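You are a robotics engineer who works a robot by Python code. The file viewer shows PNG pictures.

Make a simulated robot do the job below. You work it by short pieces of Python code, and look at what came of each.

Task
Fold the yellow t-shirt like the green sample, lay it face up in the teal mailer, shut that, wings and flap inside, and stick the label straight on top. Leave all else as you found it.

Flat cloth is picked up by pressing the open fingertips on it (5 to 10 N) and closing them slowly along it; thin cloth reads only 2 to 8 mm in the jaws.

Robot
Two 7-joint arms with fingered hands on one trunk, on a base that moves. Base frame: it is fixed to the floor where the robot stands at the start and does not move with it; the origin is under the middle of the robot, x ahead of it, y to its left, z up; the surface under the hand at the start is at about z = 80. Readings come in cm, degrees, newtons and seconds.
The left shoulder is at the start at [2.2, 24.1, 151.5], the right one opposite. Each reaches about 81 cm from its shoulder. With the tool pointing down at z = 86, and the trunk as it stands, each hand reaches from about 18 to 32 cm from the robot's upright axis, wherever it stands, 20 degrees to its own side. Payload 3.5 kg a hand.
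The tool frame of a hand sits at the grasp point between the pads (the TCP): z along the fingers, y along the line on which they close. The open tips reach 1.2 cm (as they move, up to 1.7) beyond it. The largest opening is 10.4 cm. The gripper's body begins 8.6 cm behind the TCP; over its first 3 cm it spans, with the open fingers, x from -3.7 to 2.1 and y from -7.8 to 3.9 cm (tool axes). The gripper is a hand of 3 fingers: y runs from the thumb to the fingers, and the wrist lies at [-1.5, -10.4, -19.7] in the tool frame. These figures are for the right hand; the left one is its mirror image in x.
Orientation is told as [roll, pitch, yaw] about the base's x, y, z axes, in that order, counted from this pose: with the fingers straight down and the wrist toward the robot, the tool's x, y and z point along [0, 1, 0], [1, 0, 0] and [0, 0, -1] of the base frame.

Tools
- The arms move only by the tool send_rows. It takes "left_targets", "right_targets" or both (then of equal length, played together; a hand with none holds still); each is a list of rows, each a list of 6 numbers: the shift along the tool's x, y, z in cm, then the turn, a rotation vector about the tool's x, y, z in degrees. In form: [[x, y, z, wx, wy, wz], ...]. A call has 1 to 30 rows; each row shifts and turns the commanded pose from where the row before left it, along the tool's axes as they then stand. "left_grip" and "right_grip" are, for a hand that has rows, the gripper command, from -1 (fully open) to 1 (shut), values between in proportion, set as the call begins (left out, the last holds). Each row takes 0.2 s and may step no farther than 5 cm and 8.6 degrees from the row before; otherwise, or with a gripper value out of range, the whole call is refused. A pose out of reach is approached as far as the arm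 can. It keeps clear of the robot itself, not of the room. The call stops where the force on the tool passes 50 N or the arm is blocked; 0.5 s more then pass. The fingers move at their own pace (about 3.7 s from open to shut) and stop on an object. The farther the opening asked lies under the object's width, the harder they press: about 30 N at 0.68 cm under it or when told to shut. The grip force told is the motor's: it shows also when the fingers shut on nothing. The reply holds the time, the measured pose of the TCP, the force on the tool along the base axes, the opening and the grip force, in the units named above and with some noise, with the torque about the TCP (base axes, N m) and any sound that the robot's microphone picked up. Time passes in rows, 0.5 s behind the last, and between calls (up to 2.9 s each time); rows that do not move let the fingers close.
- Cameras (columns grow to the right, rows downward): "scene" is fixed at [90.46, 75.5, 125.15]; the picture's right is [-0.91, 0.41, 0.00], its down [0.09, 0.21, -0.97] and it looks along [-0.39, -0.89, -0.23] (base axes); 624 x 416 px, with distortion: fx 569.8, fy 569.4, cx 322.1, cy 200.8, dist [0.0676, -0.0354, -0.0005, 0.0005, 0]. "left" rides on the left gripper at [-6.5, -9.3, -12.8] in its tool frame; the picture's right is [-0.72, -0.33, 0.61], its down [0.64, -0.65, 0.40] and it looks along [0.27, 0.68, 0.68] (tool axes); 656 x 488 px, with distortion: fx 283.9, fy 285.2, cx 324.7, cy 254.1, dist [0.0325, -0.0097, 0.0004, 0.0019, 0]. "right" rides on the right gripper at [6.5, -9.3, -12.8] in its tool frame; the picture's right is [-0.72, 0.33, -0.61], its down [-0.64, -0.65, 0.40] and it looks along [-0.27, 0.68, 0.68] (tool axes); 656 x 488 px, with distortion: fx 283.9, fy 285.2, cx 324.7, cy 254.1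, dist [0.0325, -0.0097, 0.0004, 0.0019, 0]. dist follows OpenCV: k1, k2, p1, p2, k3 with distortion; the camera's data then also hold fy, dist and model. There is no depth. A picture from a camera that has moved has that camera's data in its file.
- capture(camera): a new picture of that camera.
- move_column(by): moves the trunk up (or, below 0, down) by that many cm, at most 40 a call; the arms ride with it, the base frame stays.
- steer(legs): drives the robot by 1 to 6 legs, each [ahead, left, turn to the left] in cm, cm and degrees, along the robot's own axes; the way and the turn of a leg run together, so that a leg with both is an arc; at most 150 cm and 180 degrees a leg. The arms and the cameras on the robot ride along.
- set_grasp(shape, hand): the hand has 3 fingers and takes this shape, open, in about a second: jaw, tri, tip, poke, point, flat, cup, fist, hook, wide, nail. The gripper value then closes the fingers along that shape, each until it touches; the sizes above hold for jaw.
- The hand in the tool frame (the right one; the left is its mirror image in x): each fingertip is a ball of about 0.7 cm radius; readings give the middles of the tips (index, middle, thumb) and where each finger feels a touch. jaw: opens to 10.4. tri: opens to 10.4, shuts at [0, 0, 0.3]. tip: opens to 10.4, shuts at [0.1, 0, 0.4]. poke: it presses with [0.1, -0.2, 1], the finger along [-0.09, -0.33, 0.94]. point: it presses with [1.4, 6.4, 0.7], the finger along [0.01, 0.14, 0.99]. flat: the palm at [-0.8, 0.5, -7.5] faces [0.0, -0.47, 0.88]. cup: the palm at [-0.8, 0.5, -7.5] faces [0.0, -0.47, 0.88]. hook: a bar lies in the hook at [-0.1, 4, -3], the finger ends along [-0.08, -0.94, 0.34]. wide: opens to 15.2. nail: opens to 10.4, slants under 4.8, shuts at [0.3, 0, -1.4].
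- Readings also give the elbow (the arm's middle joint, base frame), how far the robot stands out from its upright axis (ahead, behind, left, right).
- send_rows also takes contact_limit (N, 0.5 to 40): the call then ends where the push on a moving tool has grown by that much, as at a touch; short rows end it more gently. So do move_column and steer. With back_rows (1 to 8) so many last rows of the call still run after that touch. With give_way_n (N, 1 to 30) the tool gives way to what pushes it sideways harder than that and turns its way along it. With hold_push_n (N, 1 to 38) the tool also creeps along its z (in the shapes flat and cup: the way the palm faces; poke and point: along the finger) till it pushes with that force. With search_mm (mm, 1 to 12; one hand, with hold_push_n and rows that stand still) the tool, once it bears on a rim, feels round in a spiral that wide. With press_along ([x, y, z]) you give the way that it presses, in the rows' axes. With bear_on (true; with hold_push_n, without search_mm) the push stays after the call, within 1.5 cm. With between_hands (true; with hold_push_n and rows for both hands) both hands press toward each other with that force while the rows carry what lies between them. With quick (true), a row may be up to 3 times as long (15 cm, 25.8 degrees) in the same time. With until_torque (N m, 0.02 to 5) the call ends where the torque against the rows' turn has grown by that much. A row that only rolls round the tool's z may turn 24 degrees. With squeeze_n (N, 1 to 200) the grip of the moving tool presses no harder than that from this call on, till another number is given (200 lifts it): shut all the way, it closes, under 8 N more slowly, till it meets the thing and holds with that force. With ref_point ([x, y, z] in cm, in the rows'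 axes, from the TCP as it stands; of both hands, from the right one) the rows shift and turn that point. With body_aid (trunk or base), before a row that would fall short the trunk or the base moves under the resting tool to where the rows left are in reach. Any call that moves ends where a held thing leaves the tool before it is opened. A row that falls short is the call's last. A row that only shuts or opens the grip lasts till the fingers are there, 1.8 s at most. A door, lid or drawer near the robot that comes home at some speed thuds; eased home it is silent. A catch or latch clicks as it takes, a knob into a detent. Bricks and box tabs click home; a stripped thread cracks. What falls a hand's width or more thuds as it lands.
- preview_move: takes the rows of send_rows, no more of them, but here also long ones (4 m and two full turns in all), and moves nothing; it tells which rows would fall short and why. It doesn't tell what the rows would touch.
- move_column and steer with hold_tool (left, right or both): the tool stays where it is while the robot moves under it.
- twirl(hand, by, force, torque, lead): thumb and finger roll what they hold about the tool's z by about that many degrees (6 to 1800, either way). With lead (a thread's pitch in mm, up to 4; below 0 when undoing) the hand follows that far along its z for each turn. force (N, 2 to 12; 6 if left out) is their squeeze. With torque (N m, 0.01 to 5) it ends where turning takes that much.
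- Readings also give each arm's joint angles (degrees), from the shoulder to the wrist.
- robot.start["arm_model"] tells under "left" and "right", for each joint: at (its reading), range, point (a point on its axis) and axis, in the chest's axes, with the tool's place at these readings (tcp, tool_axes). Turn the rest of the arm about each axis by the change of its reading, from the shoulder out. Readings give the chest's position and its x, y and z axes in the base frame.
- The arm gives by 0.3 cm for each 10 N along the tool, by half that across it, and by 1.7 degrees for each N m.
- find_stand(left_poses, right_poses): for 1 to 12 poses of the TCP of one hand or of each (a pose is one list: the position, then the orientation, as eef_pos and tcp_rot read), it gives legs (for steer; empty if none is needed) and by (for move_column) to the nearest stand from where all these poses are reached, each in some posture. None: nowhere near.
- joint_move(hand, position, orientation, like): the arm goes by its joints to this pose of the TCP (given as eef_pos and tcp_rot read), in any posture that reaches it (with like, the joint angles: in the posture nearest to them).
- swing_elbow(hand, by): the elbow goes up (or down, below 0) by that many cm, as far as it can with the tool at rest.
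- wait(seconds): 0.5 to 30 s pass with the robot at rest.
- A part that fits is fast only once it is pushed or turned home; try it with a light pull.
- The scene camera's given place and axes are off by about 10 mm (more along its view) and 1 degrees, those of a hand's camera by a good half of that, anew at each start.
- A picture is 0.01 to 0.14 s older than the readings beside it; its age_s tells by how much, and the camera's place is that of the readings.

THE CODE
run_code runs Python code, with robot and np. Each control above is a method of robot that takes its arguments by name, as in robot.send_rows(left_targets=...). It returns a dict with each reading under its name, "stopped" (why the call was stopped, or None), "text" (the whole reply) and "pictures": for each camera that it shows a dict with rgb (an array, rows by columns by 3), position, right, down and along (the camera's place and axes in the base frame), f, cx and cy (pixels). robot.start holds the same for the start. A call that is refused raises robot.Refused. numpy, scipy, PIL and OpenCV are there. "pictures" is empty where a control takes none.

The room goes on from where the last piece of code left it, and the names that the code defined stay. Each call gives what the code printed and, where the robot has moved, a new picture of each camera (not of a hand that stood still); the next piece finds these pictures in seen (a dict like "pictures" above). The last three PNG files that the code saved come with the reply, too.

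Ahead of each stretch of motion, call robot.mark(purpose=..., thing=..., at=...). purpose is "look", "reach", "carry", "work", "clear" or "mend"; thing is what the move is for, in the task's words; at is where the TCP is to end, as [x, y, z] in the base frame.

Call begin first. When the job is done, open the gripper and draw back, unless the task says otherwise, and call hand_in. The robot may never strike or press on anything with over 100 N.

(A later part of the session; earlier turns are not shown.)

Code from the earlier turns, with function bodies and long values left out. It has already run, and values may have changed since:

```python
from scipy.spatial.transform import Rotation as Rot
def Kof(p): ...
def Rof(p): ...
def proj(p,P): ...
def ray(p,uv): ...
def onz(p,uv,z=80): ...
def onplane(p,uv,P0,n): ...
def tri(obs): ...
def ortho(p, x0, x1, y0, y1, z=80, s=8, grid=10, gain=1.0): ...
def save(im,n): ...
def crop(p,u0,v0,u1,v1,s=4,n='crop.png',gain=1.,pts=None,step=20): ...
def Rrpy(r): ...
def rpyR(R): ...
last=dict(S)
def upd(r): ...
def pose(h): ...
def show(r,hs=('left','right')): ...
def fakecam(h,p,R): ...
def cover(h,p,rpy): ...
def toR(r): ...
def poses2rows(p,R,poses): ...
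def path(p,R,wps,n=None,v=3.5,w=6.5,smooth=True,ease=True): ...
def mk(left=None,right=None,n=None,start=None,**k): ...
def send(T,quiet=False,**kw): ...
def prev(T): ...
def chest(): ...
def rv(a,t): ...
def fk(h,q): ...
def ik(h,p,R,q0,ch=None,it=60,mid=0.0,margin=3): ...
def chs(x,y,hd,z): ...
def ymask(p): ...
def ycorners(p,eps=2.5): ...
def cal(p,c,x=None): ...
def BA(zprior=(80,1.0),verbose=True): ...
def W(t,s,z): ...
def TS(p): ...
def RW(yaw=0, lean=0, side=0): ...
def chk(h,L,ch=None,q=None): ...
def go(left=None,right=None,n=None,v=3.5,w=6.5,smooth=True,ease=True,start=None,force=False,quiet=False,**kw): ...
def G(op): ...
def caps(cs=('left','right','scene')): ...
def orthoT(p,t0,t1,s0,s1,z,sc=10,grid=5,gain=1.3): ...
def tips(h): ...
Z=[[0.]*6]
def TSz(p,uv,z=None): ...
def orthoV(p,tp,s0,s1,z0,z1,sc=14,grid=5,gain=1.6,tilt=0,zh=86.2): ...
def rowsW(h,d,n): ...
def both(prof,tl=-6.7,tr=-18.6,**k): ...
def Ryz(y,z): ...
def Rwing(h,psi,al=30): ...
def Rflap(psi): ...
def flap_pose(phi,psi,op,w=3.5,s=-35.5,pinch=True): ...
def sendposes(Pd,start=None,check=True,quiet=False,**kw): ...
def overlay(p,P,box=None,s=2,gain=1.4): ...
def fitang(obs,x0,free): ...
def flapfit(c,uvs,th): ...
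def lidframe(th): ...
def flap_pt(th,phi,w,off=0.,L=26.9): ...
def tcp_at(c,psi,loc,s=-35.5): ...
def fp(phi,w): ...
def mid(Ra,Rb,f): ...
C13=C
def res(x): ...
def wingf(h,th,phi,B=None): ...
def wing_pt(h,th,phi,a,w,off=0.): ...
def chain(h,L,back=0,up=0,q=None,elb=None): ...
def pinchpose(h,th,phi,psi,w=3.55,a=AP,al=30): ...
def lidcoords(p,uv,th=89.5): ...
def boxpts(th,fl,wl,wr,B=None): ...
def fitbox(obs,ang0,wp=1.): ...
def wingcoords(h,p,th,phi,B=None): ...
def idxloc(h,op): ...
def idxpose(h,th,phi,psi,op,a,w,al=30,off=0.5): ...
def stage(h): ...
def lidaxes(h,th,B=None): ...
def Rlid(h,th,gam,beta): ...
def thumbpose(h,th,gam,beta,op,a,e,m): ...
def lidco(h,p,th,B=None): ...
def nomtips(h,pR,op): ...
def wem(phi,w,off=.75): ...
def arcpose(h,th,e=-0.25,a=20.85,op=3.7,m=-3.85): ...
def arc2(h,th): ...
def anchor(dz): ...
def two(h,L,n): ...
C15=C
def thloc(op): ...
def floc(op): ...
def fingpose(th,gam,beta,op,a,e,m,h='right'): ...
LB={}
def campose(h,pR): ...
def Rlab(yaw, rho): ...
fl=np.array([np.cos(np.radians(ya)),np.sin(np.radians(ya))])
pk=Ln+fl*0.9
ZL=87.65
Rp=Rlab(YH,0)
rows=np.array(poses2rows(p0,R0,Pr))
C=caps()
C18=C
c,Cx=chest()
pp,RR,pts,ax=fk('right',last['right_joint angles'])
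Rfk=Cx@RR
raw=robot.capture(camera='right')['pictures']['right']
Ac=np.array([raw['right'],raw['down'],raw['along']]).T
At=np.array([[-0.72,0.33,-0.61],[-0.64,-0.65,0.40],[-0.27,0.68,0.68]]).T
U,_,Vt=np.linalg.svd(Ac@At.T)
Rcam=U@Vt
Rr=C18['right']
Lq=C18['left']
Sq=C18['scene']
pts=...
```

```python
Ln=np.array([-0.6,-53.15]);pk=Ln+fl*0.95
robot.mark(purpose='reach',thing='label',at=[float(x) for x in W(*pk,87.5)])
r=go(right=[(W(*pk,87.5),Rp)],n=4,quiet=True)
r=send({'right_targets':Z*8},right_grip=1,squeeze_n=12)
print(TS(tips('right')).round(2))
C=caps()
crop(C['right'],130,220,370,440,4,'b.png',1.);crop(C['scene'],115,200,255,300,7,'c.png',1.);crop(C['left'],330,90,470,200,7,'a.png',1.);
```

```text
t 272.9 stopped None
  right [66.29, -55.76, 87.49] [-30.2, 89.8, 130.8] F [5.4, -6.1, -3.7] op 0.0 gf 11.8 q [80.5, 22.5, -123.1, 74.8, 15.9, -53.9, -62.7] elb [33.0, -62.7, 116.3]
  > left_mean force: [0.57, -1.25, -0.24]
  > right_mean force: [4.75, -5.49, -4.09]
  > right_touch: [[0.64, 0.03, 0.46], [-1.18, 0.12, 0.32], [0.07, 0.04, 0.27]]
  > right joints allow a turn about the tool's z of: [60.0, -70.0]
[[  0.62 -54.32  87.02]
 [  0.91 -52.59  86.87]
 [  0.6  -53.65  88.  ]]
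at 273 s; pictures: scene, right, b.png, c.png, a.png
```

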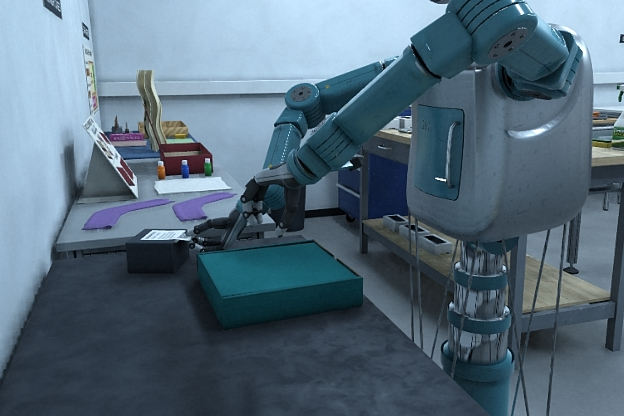

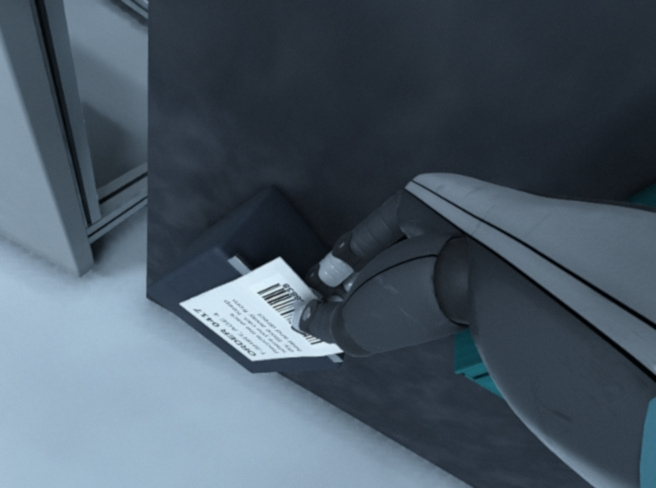

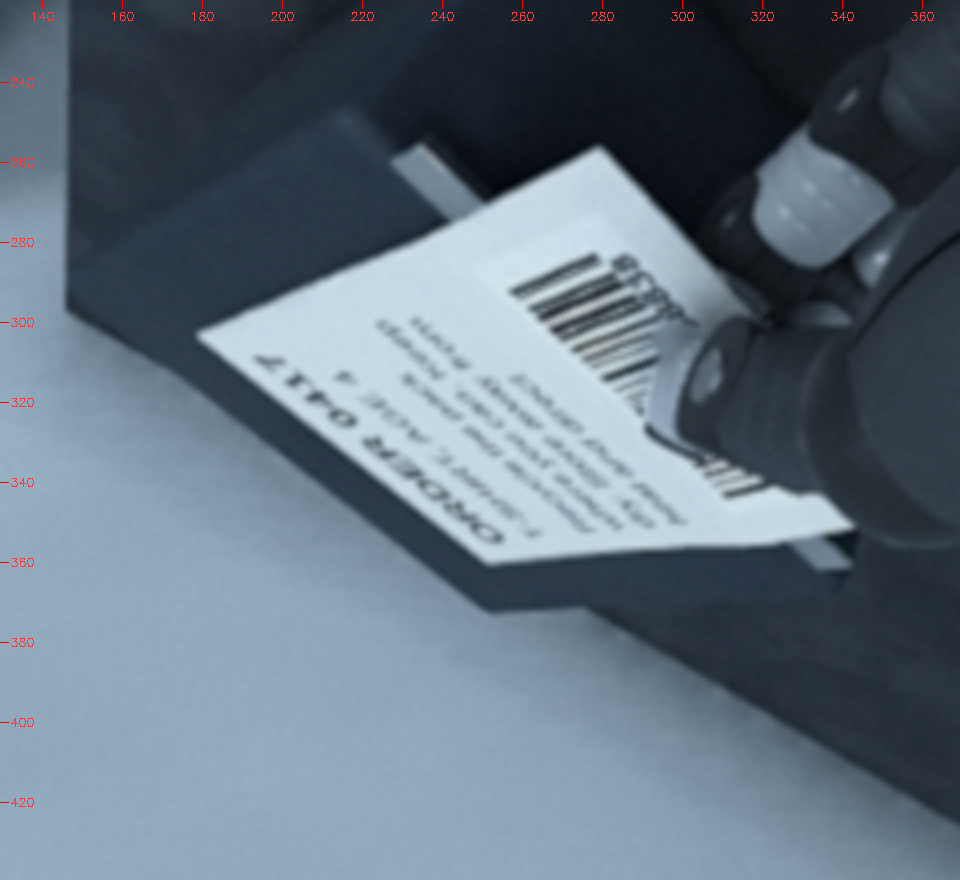

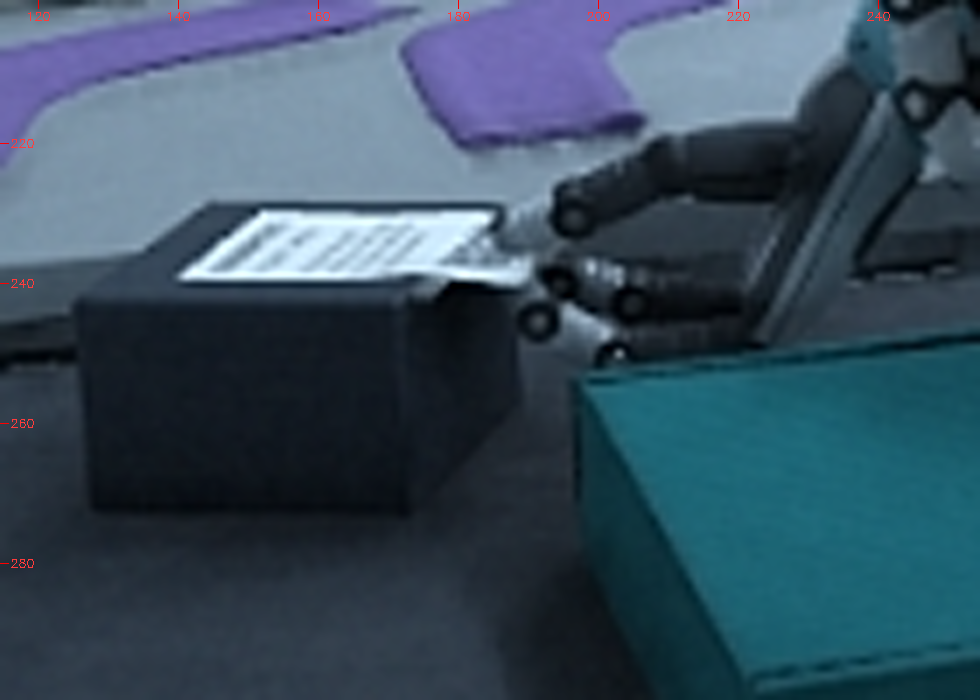

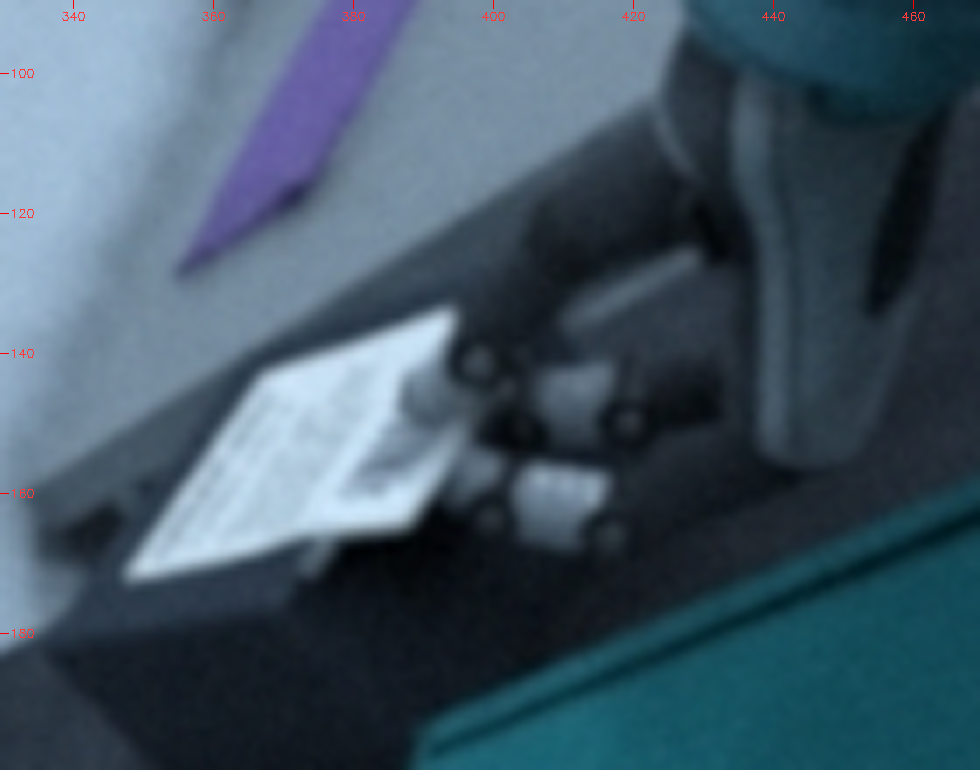

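```python
p,R=pose('right')
robot.mark(purpose='carry',thing='label',at=[float(x) for x in W(-19.4,-30.5,89.5)])
r=send({'right_targets':rowsW('right',(-2.3,0.95,4.5),6)},contact_limit=6)
C=caps()
crop(C['right'],100,200,380,440,4,'b.png',1.);crop(C['scene'],115,180,255,300,7,'c.png',1.);crop(C['left'],330,70,470,200,7,'a.png',1.);
```

```text
t 275.3 stopped None
  right [64.04, -54.58, 91.98] [-42.1, 89.8, 118.9] F [0.4, 0.2, -0.3] op 0.0 gf 12.1 q [86.2, 26.9, -122.1, 89.1, 18.2, -62.3, -64.1] elb [32.7, -64.9, 119.2]
  > right_touch: [[0.52, -0.02, 0.3], [-1.09, 0.1, 0.31], [-0.05, 0.02, 0.35]]
  > right joints allow a turn about the tool's z of: [80.0, -120.0]
at 275 s; pictures: scene, right, b.png, c.png, a.png
```

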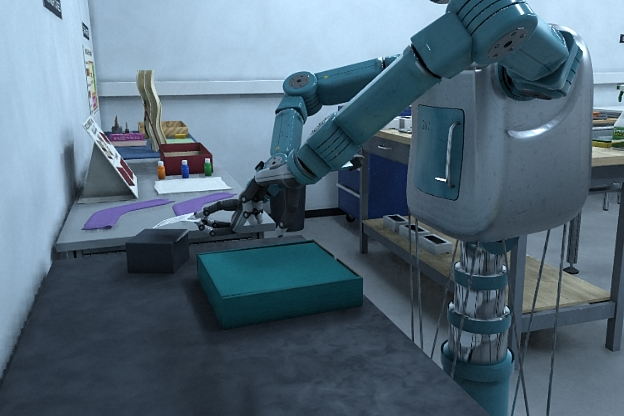

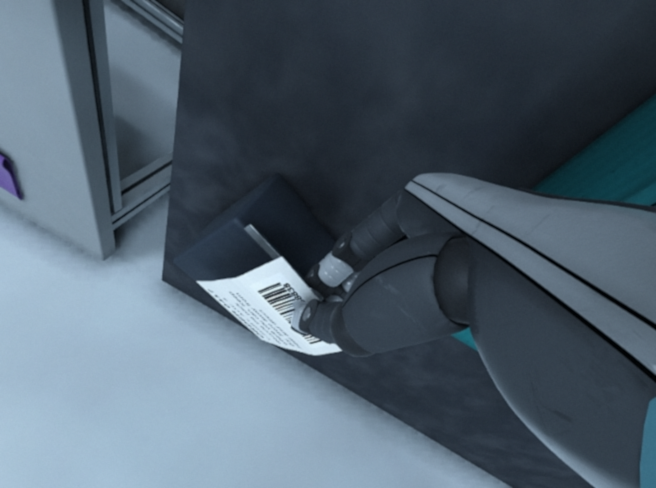

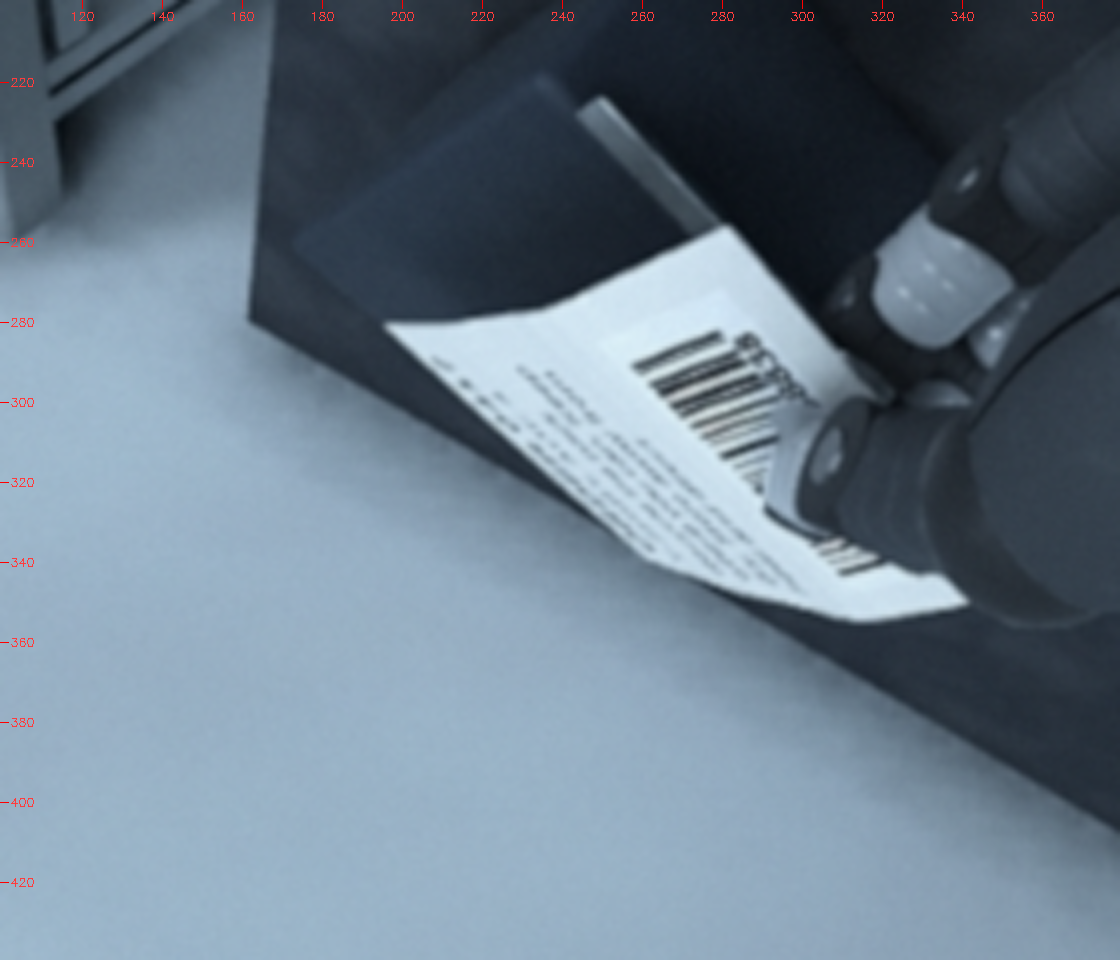

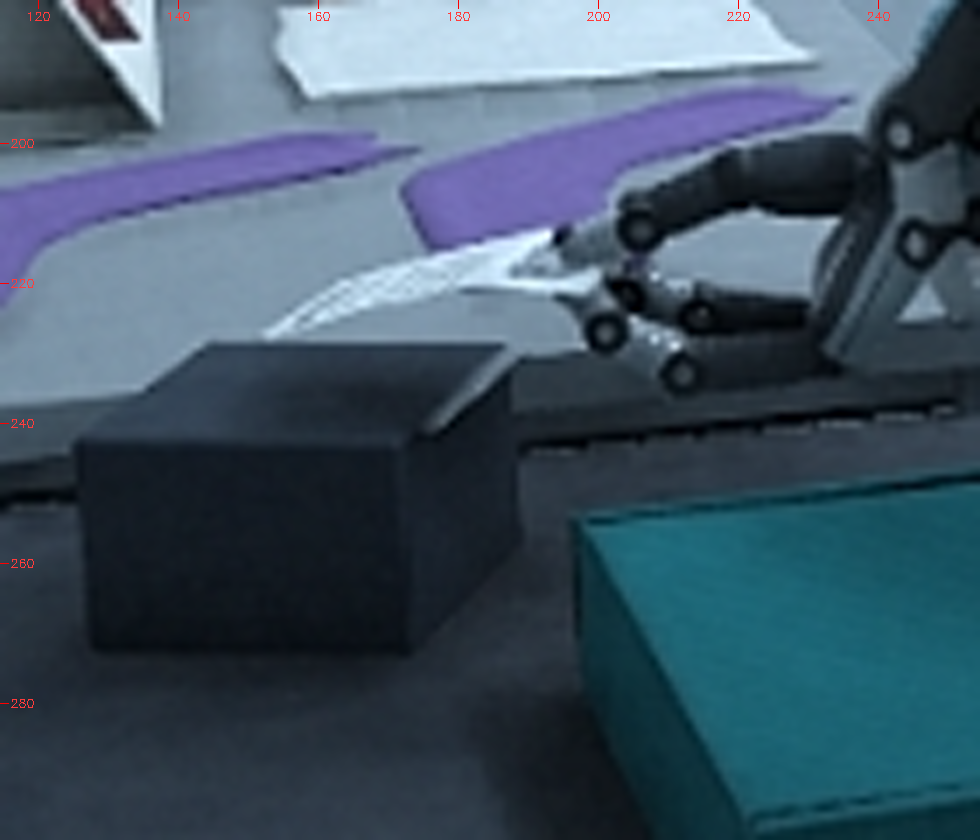

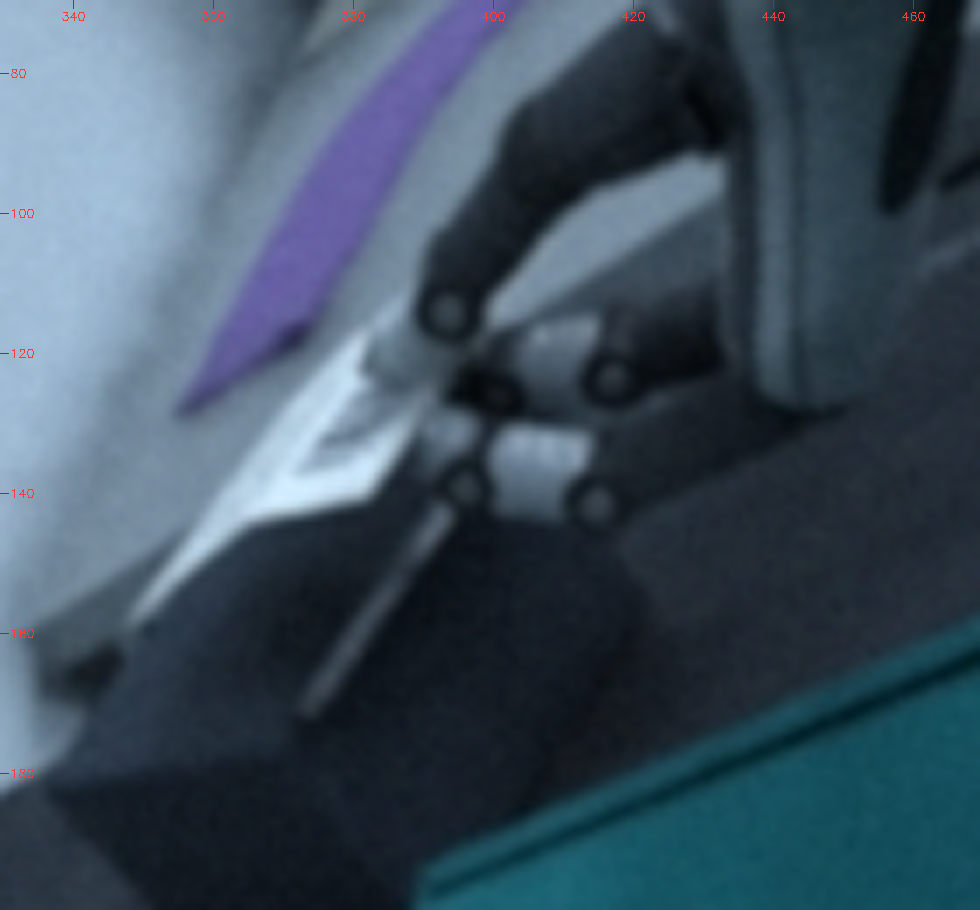

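```python
BC=np.array([-14.45,-30.2]);YB=2.75;fb=np.array([np.cos(np.radians(YB)),np.sin(np.radians(YB))]);ZB=86.15
hov=(W(*(BC-fb*4.2),ZB+5.9),Rlab(YB+9.2,11))
p,R=pose('right')
robot.mark(purpose='carry',thing='label',at=[float(x) for x in hov[0]-[0,0,1.8]])
r=go(right=[(W(-10,-43,93.6),mid(R,hov[1],.45)),hov],v=2.6)
C=caps();C19=C
crop(C['right'],100,200,380,440,4,'b.png',1.);crop(C['scene'],190,180,380,330,5,'c.png',1.2);crop(C['left'],330,100,656,400,3,'a.png',1.);
```

```text
t 278.4 stopped None
  right [50.01, -30.63, 91.98] [0.3, 79.2, -174.1] F [0.8, -0.6, 1.6] op 0.0 gf 11.7 q [83.3, 9.4, -117.7, 110.8, 23.9, -78.2, -69.8] elb [35.5, -56.1, 117.6]
  > right_touch: [[0.62, -0.01, 0.44], [-1.12, 0.0, 0.3], [0.02, -0.09, 0.43]]
  > right joints allow a turn about the tool's z of: [130.0, -90.0]
at 278 s; pictures: scene, right, b.png, c.png, a.png
```

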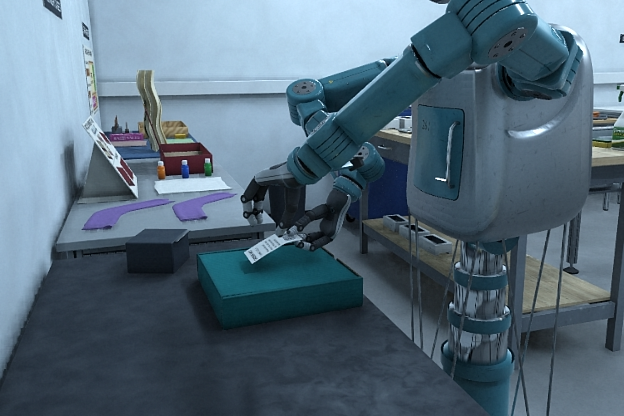

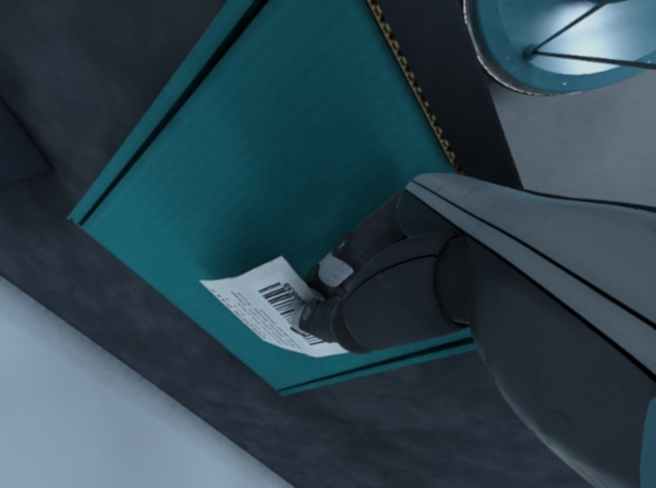

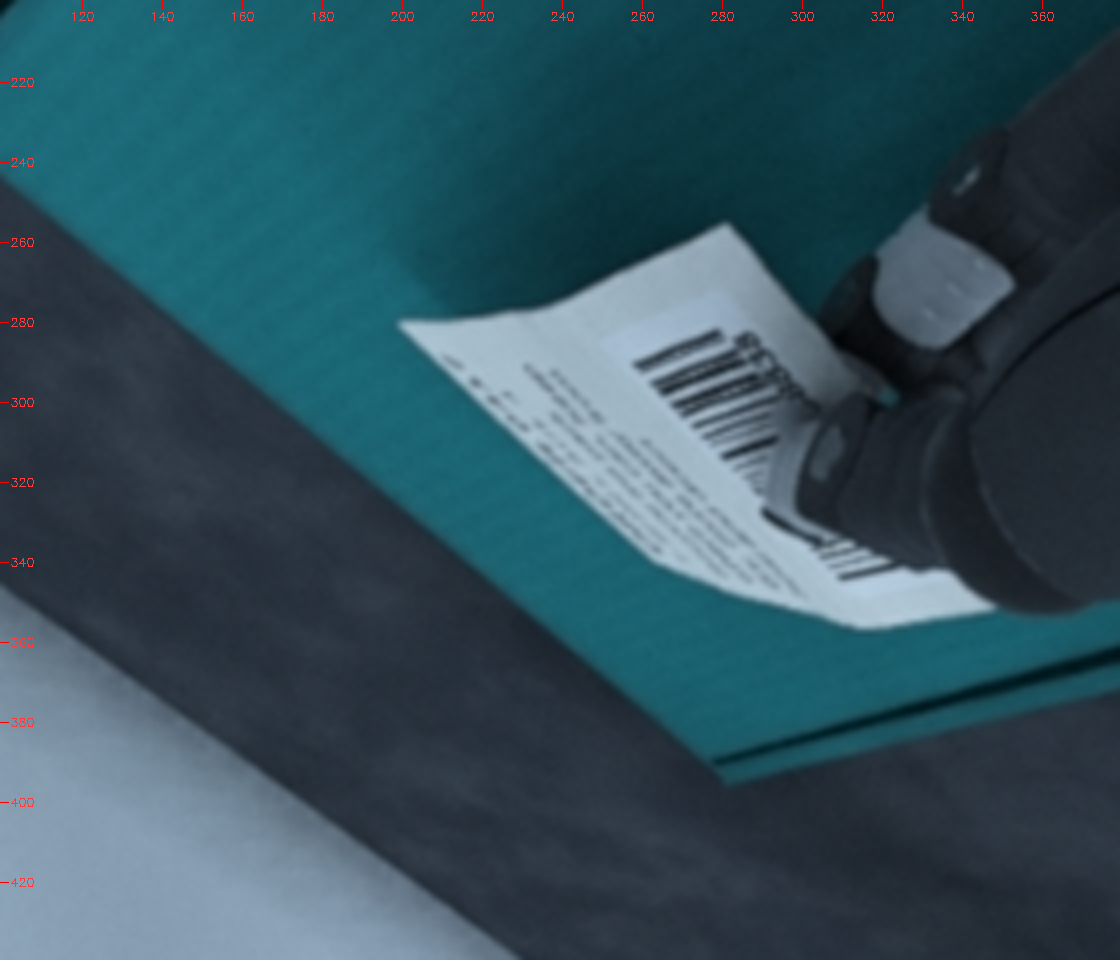

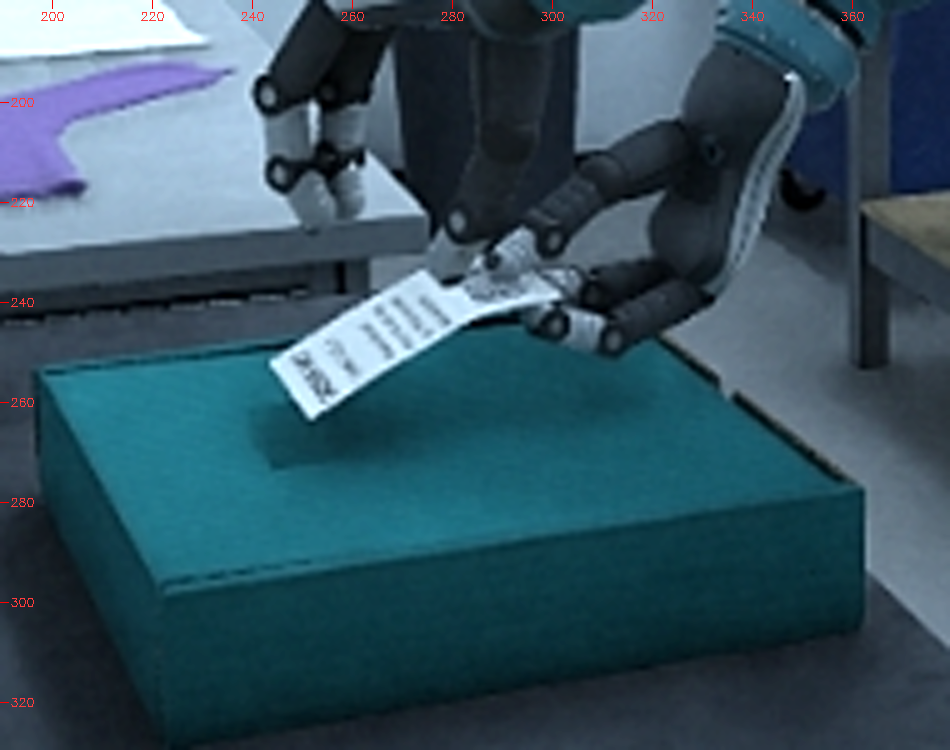

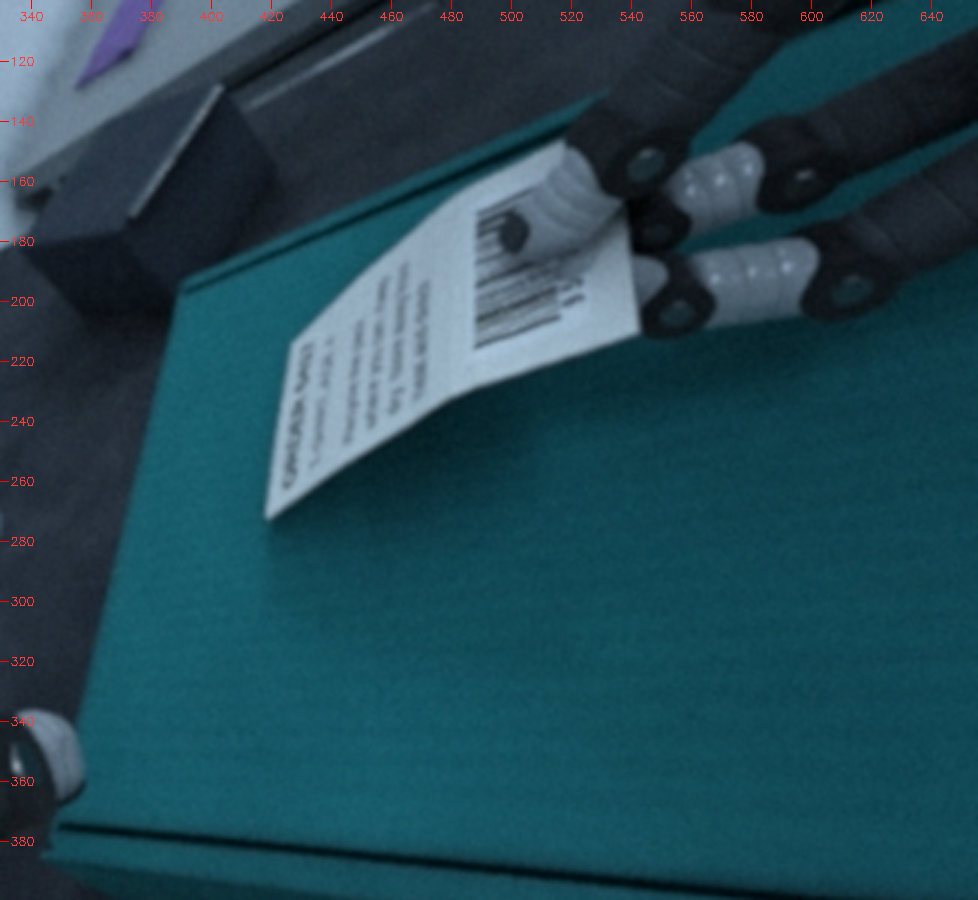

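```python
Rr,Lq,Sq=C19['right'],C19['left'],C19['scene']
pts={'farL':[(Rr,(263.5,340.5)),(Lq,(418.3,273.3)),(Sq,(252,263.5))],'farR':[(Rr,(198.7,279.5)),(Lq,(426.5,213.5)),(Sq,(243.3,252))],
 'nearL':[(Lq,(543.3,210.5)),(Sq,(302.7,238.3))],'kinkL':[(Rr,(315,357)),(Lq,(482,231.5)),(Sq,(284,242.7))],'kinkR':[(Rr,(236,276)),(Lq,(478,167)),(Sq,(274.5,233.5))],
 'BR':[(Rr,(67,217)),(Lq,(390,193)),(Sq,(196.5,253))],'BL':[(Rr,(281,395.5)),(Lq,(344.5,385)),(Sq,(222,298))]}
Q={}
for k,ob in pts.items():
    X,e=tri(ob);Q[k]=TS(X);print(k,Q[k].round(2),e)
for a,b in(('farR','farL'),('kinkR','kinkL'),('BR','BL')):
    d=Q[b]-Q[a];print(a,b,np.linalg.norm(d).round(2),(np.degrees(np.arctan2(d[1],d[0]))-90).round(1),'dz',d[2].round(2))
for a,b in(('nearL','farL'),('kinkL','farL'),('kinkR','farR')):
    d=Q[b]-Q[a];print(a,b,np.linalg.norm(d).round(2),(np.degrees(np.arctan2(d[1],d[0]))).round(1),'dz',d[2].round(2))
zf=(Q['farL'][2]+Q['farR'][2])/2
for nm,pic,uvs,bx in(('right',Rr,[(198.7,279.5),(263.5,340.5)],[(67,217),(281,395.5)]),('left',Lq,[(426.5,213.5),(418.3,273.3)],[(390,193),(344.5,385)])):
    a=TS(onz(pic,uvs,zf));b=TS(onz(pic,bx,86.3));print(nm,[round(float(np.degrees(np.arctan2(*(x[1]-x[0])[[1,0]]))-90),1) for x in(a,b)])
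print(TS(tips('right')).round(2))
```

```text
farL [ -9.12 -26.15  88.3 ] [0.12, 0.08, 0.11]
farR [ -8.85 -33.93  88.35] [0.2, 0.1, 0.12]
nearL [-19.7  -26.29  92.39] [0.05, 0.05]
kinkL [-15.97 -26.37  91.74] [0.17, 0.07, 0.23]
kinkR [-15.57 -33.95  91.65] [0.25, 0.23, 0.15]
BR [ -0.1  -43.67  86.17] [0.16, 0.04, 0.14]
BL [ -1.57 -15.67  86.19] [0.14, 0.13, 0.13]
farR farL 7.79 2.0 dz -0.05
kinkR kinkL 7.59 3.0 dz 0.1
BR BL 28.04 3.0 dz 0.01
nearL farL 11.35 0.7 dz -4.1
kinkL farL 7.67 1.8 dz -3.44
kinkR farR 7.49 0.2 dz -3.3
right [1.5, 2.7]
left [2.7, 3.0]
[[-18.08 -30.92  91.43]
 [-18.59 -29.2   91.43]
 [-18.19 -30.28  92.43]]
at 278 s; pictures: none, as the robot has not moved
```

```python
YB=2.85;fb=np.array([np.cos(np.radians(YB)),np.sin(np.radians(YB))]);sb=np.array([-fb[1],fb[0]])
def Rpress(lean=8):   # left hand pointing down, thumb on the left, fingers on the right
    f=np.r_[fb,0];l=np.radians(lean);return Ryz(-np.r_[sb,0],f*np.sin(l)-np.array([0,0,1.])*np.cos(l))
p,R=pose('right');pT=TS(p)
Rl2=Rlab(YB+10.3,12);low=W(pT[0]+.3,pT[1]-.03,pT[2]-2.15)
Pr=path(p,R,[(W(pT[0]+.3,pT[1]-.03,pT[2]-.7),Rl2),(low,Rl2)],n=9)
far=BC+fb*5.8;lp=far-fb*1.5
pl,Rl=pose('left');RP=Rpress(7)
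Pl=path(pl,Rl,[(W(-10,-24,96),mid(Rl,RP,.6)),(W(*lp,90.6),RP)],n=9)
chain('left',[('over',Pl[-1]),('press',(W(*lp,87.3),RP)),('end',(W(*(lp-fb*9.3),87.3),RP))])
T={'left_targets':poses2rows(pl,Rl,Pl),'right_targets':poses2rows(p,R,Pr)}
print(np.linalg.norm(np.array(T['left_targets'])[:,3:],axis=1).round(1))
t=robot.preview_move(**T)['text'];print(t)
print(robot.preview_move(left_targets=poses2rows(pl,Rl,Pl+[(W(*lp,87.0),RP),(W(*(lp-fb*4),87.0),RP),(W(*(lp-fb*8.5),87.0),RP)]))['text'])
print(proj(campose('left',(W(*lp,87.3),RP)),np.array([W(*(BC+fb*a+sb*b),86.3) for a,b in((5.8,3.8),(5.8,-3.8),(-5.8,3.8),(-5.8,-3.8))])).round(0))
```

```text
over     [-10.2 -30.   90.6] [  85.   17. -103.   66.  -68.   40.  127.] 0.0 elb [-30.  -1. 119.] wr [-12. -20. 110.]
   press    [-10.2 -30.   87.3] [ 73.  15. -87.  62. -83.  47. 126.] 0.0 elb [-32.  -1. 114.] wr [-12. -20. 107.]
   end      [-19.4 -30.4  87.3] [  53.   23.  -66.   92. -115.   59.  146.] 0.0 elb [-37.   3. 107.] wr [-21. -20. 107.]
[3.3 3.9 4.4 4.8 4.9 4.8 4.4 3.9 3.3]
every row is in reach
left fingertips at the last pose, as now bent (base frame): [[57.7, -33.7, 90.1], [59.4, -33.7, 90.3], [58.6, -28.5, 90.2]]
right fingertips at the last pose, as now bent (base frame): [[50.7, -31.3, 89.2], [50.3, -29.6, 89.2], [50.7, -30.7, 90.2]]
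every row is in reach
left fingertips at the last pose, as now bent (base frame): [[49.3, -33.1, 86.4], [50.9, -33.1, 86.6], [50.2, -28.0, 86.6]]
[[nan nan]
 [nan nan]
 [nan nan]
 [nan nan]]
at 278 s; pictures: scene
```

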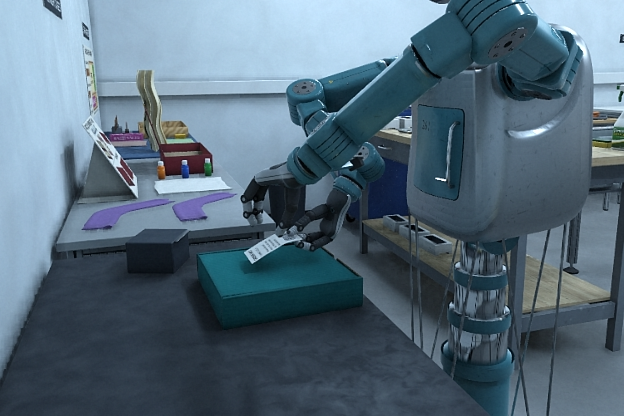

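```python
robot.mark(purpose='carry',thing='label',at=[float(x) for x in low])
r=send(T,left_grip=G(4.7))
C=caps();C20=C
crop(C['right'],100,180,380,420,4,'b.png',1.);crop(C['scene'],190,180,380,330,5,'c.png',1.2);crop(C['left'],250,150,656,450,2,'a.png',1.);
```

```text
t 280.6 stopped None
  left [58.45, -31.12, 90.58] [7.2, 0.2, -93.6] F [0.1, 0.2, 1.7] op 4.51 gf 0.0 q [104.4, 3.9, -144.4, 66.5, 1.8, 25.7, 88.5] elb [42.1, -5.6, 127.6]
  right [50.3, -30.73, 89.78] [0.1, 78.0, -172.9] F [0.6, -0.2, 2.2] op 0.0 gf 12.2 q [78.8, 11.1, -116.2, 108.0, 21.2, -75.6, -74.0] elb [34.7, -56.9, 115.4]
  > right_touch: [[0.58, 0.03, 0.42], [-1.17, -0.01, 0.32], [0.08, 0.04, 0.35]]
  > left joints allow a turn about the tool's z of: [30.0, -170.0]
  > right joints allow a turn about the tool's z of: [140.0, -90.0]
at 281 s; pictures: scene, right, left, b.png, c.png, a.png
```

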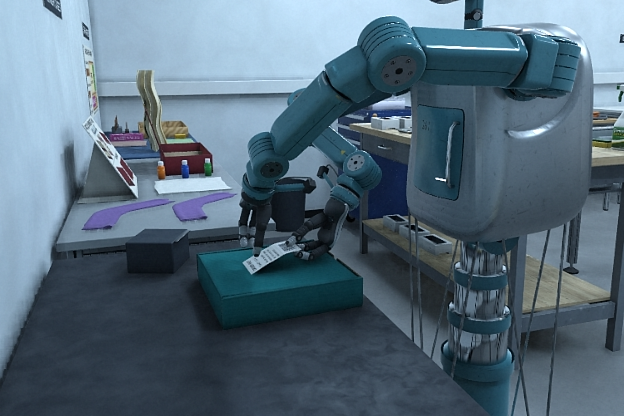

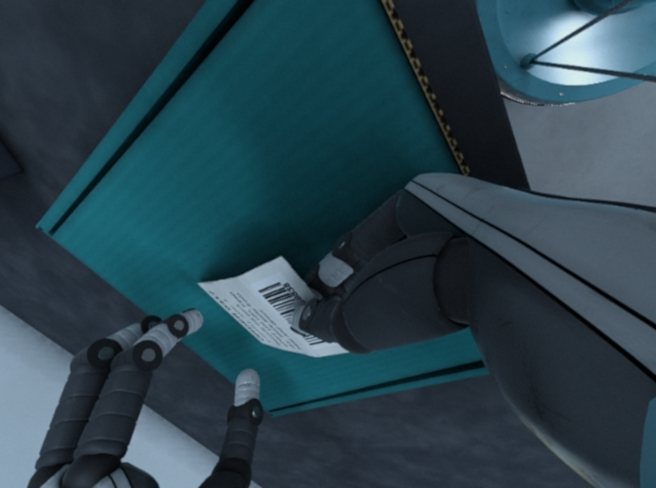

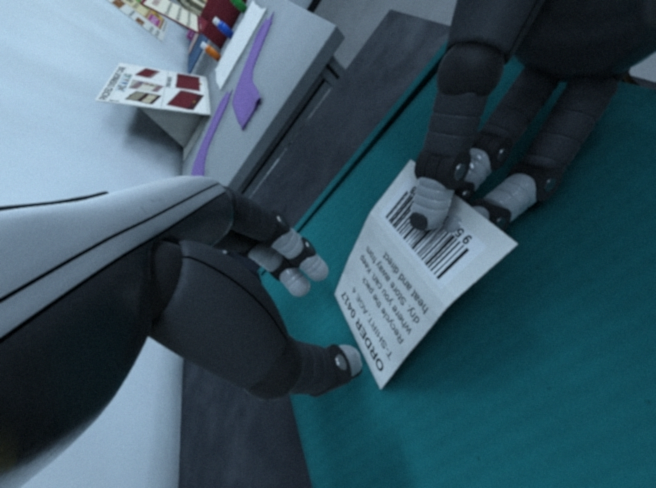

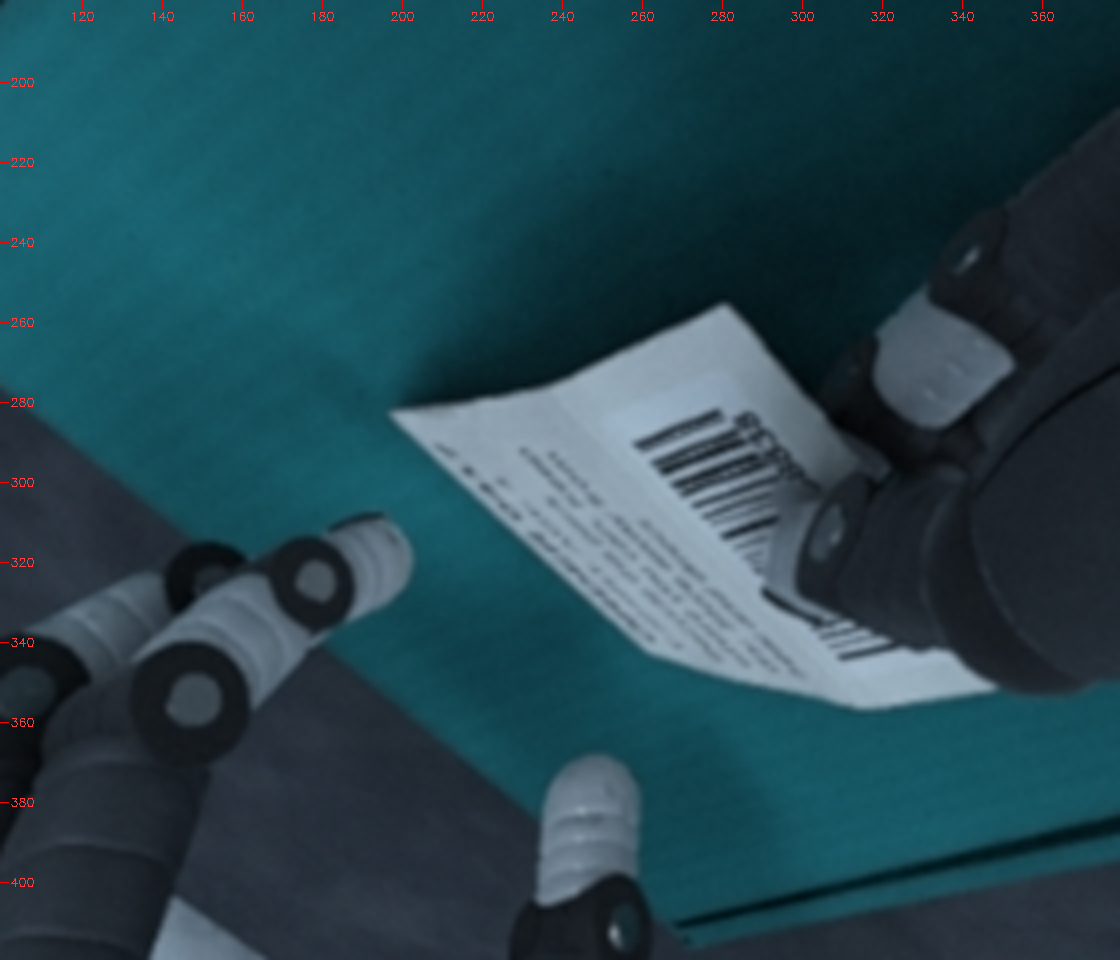

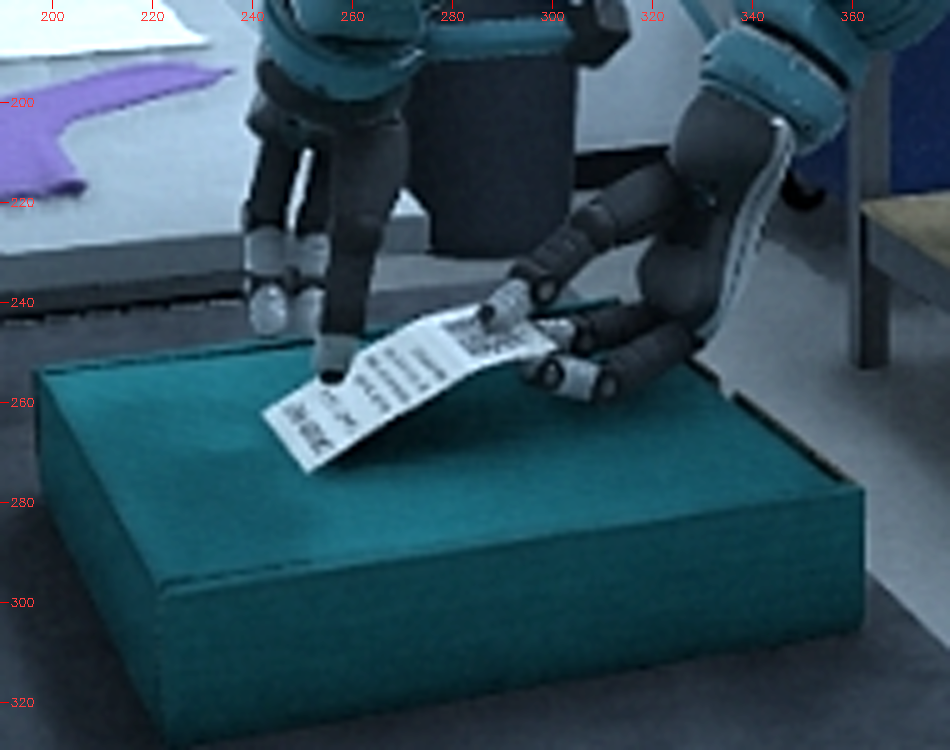

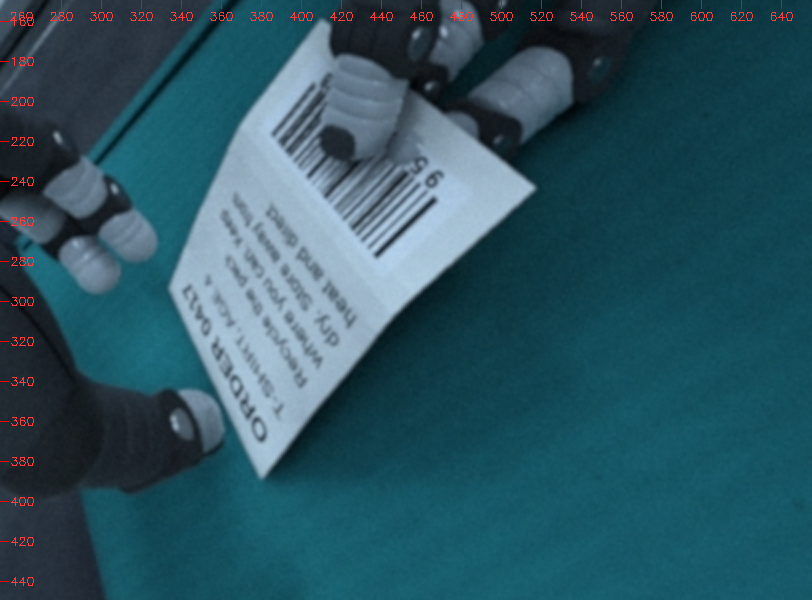

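```python
Rr,Lq,Sq=C20['right'],C20['left'],C20['scene']
pts={'farL':[(Rr,(262.5,343)),(Lq,(380.5,389)),(Sq,(251.3,274.2))],'farR':[(Rr,(196.5,282)),(Lq,(333.5,293)),(Sq,(241.8,262))],
 'nearL':[(Lq,(517.7,243.3)),(Sq,(301.3,248.6))],'kinkL':[(Rr,(315,357)),(Lq,(447,307)),(Sq,(283,254))],'kinkR':[(Rr,(237,275.5)),(Lq,(370,211)),(Sq,(274,243.5))],
 'BR':[(Rr,(36,227)),(Sq,(196.5,253))],'BL':[(Rr,(272.5,415.5)),(Sq,(222,298))]}
Q={}
for k,ob in pts.items():
    X,e=tri(ob);Q[k]=TS(X);print(k,Q[k].round(2),e)
for a,b in(('farR','farL'),('kinkR','kinkL'),('BR','BL')):
    d=Q[b]-Q[a];print(a,b,np.linalg.norm(d).round(2),(np.degrees(np.arctan2(d[1],d[0]))-90).round(1),'dz',d[2].round(2))
for a,b in(('nearL','farL'),('kinkL','farL'),('kinkR','farR')):
    d=Q[b]-Q[a];print(a,b,np.linalg.norm(d).round(2),(np.degrees(np.arctan2(d[1],d[0]))).round(1),'dz',d[2].round(2))
print(TS(tips('left')).round(2))
```

```text
farL [ -8.93 -26.06  86.15] [0.15, 0.04, 0.12]
farR [ -8.47 -33.8   86.2 ] [0.19, 0.03, 0.17]
nearL [-19.45 -26.52  90.2 ] [0.07, 0.07]
kinkL [-15.73 -26.39  89.44] [0.19, 0.06, 0.24]
kinkR [-15.5  -34.08  89.47] [0.15, 0.09, 0.08]
BR [ -0.1  -43.58  86.2 ] [0.14, 0.14]
BL [ -1.72 -15.88  86.12] [0.15, 0.15]
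farR farL 7.76 3.4 dz -0.06
kinkR kinkL 7.69 1.7 dz -0.03
BR BL 27.75 3.3 dz -0.09
nearL farL 11.28 2.5 dz -4.06
kinkL farL 7.56 2.8 dz -3.29
kinkR farR 7.75 2.2 dz -3.26
[[-10.47 -32.91  90.07]
 [ -8.83 -32.89  90.25]
 [-10.2  -26.77  90.27]]
at 281 s; pictures: none, as the robot has not moved
```

```python
pl,Rl=pose('left')
robot.mark(purpose='work',thing='label',at=[float(x) for x in pl-[0,0,3.4]])
T={'left_targets':rowsW('left',(-.25,0,-2.3),3),'right_targets':rowsW('right',(.25,0,-.2),3)}
r=send(T,quiet=True)
r=send({'left_targets':rowsW('left',(0,0,-1.8),6)},contact_limit=6);show(r,['right'])
print(TS(tips('left')).round(2))
C=caps()
crop(C['right'],100,180,380,420,4,'b.png',1.);crop(C['scene'],190,180,380,330,5,'c.png',1.2);crop(C['left'],250,100,656,450,2,'a.png',1.);
```

```text
t 283.3 stopped stopped in row 6 (left hand): the force on the tool changed by as much as was asked; the commanded pose now lies on the row's line, as far along as the tool got
  left [58.15, -31.15, 87.32] [7.3, 0.1, -93.6] F [-0.4, 0.3, 0.0] op 4.69 gf 0.0 q [96.9, 6.1, -137.5, 63.0, -12.8, 25.0, 95.2] elb [42.2, -4.7, 123.9]
  > left_touch: [[-0.99, 3.3, 1.15], -, -]
  > right_touch: [[0.61, 0.0, 0.44], [-1.03, -0.08, 0.23], [-0.02, -0.13, 0.31]]
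  > left joints allow a turn about the tool's z of: [30.0, -160.0]
  > stopped in row 6 (left hand): the force on the tool changed by as much as was asked; the commanded pose now lies on the row's line, as far along as the tool got
t 283.3 stopped stopped in row 6 (left hand): the force on the tool changed by as much as was asked; the commanded pose now lies on the row's line, as far along as the tool got
  right [50.54, -30.79, 89.65] [0.0, 78.0, -173.0] F [-0.3, -0.5, 2.2] op 0.0 gf 12.5 q [78.7, 11.1, -116.3, 107.2, 21.2, -74.9, -74.2] elb [34.7, -56.9, 115.4]
  > left_touch: [[-0.99, 3.3, 1.15], -, -]
  > right_touch: [[0.61, 0.0, 0.44], [-1.03, -0.08, 0.23], [-0.02, -0.13, 0.31]]
  > left joints allow a turn about the tool's z of: [30.0, -160.0]
  > stopped in row 6 (left hand): the force on the tool changed by as much as was asked; the commanded pose now lies on the row's line, as far along as the tool got
[[-10.82 -33.06  86.83]
 [ -9.13 -32.95  87.  ]
 [-10.51 -26.76  87.1 ]]
at 283 s; pictures: scene, left, b.png, c.png, a.png
```

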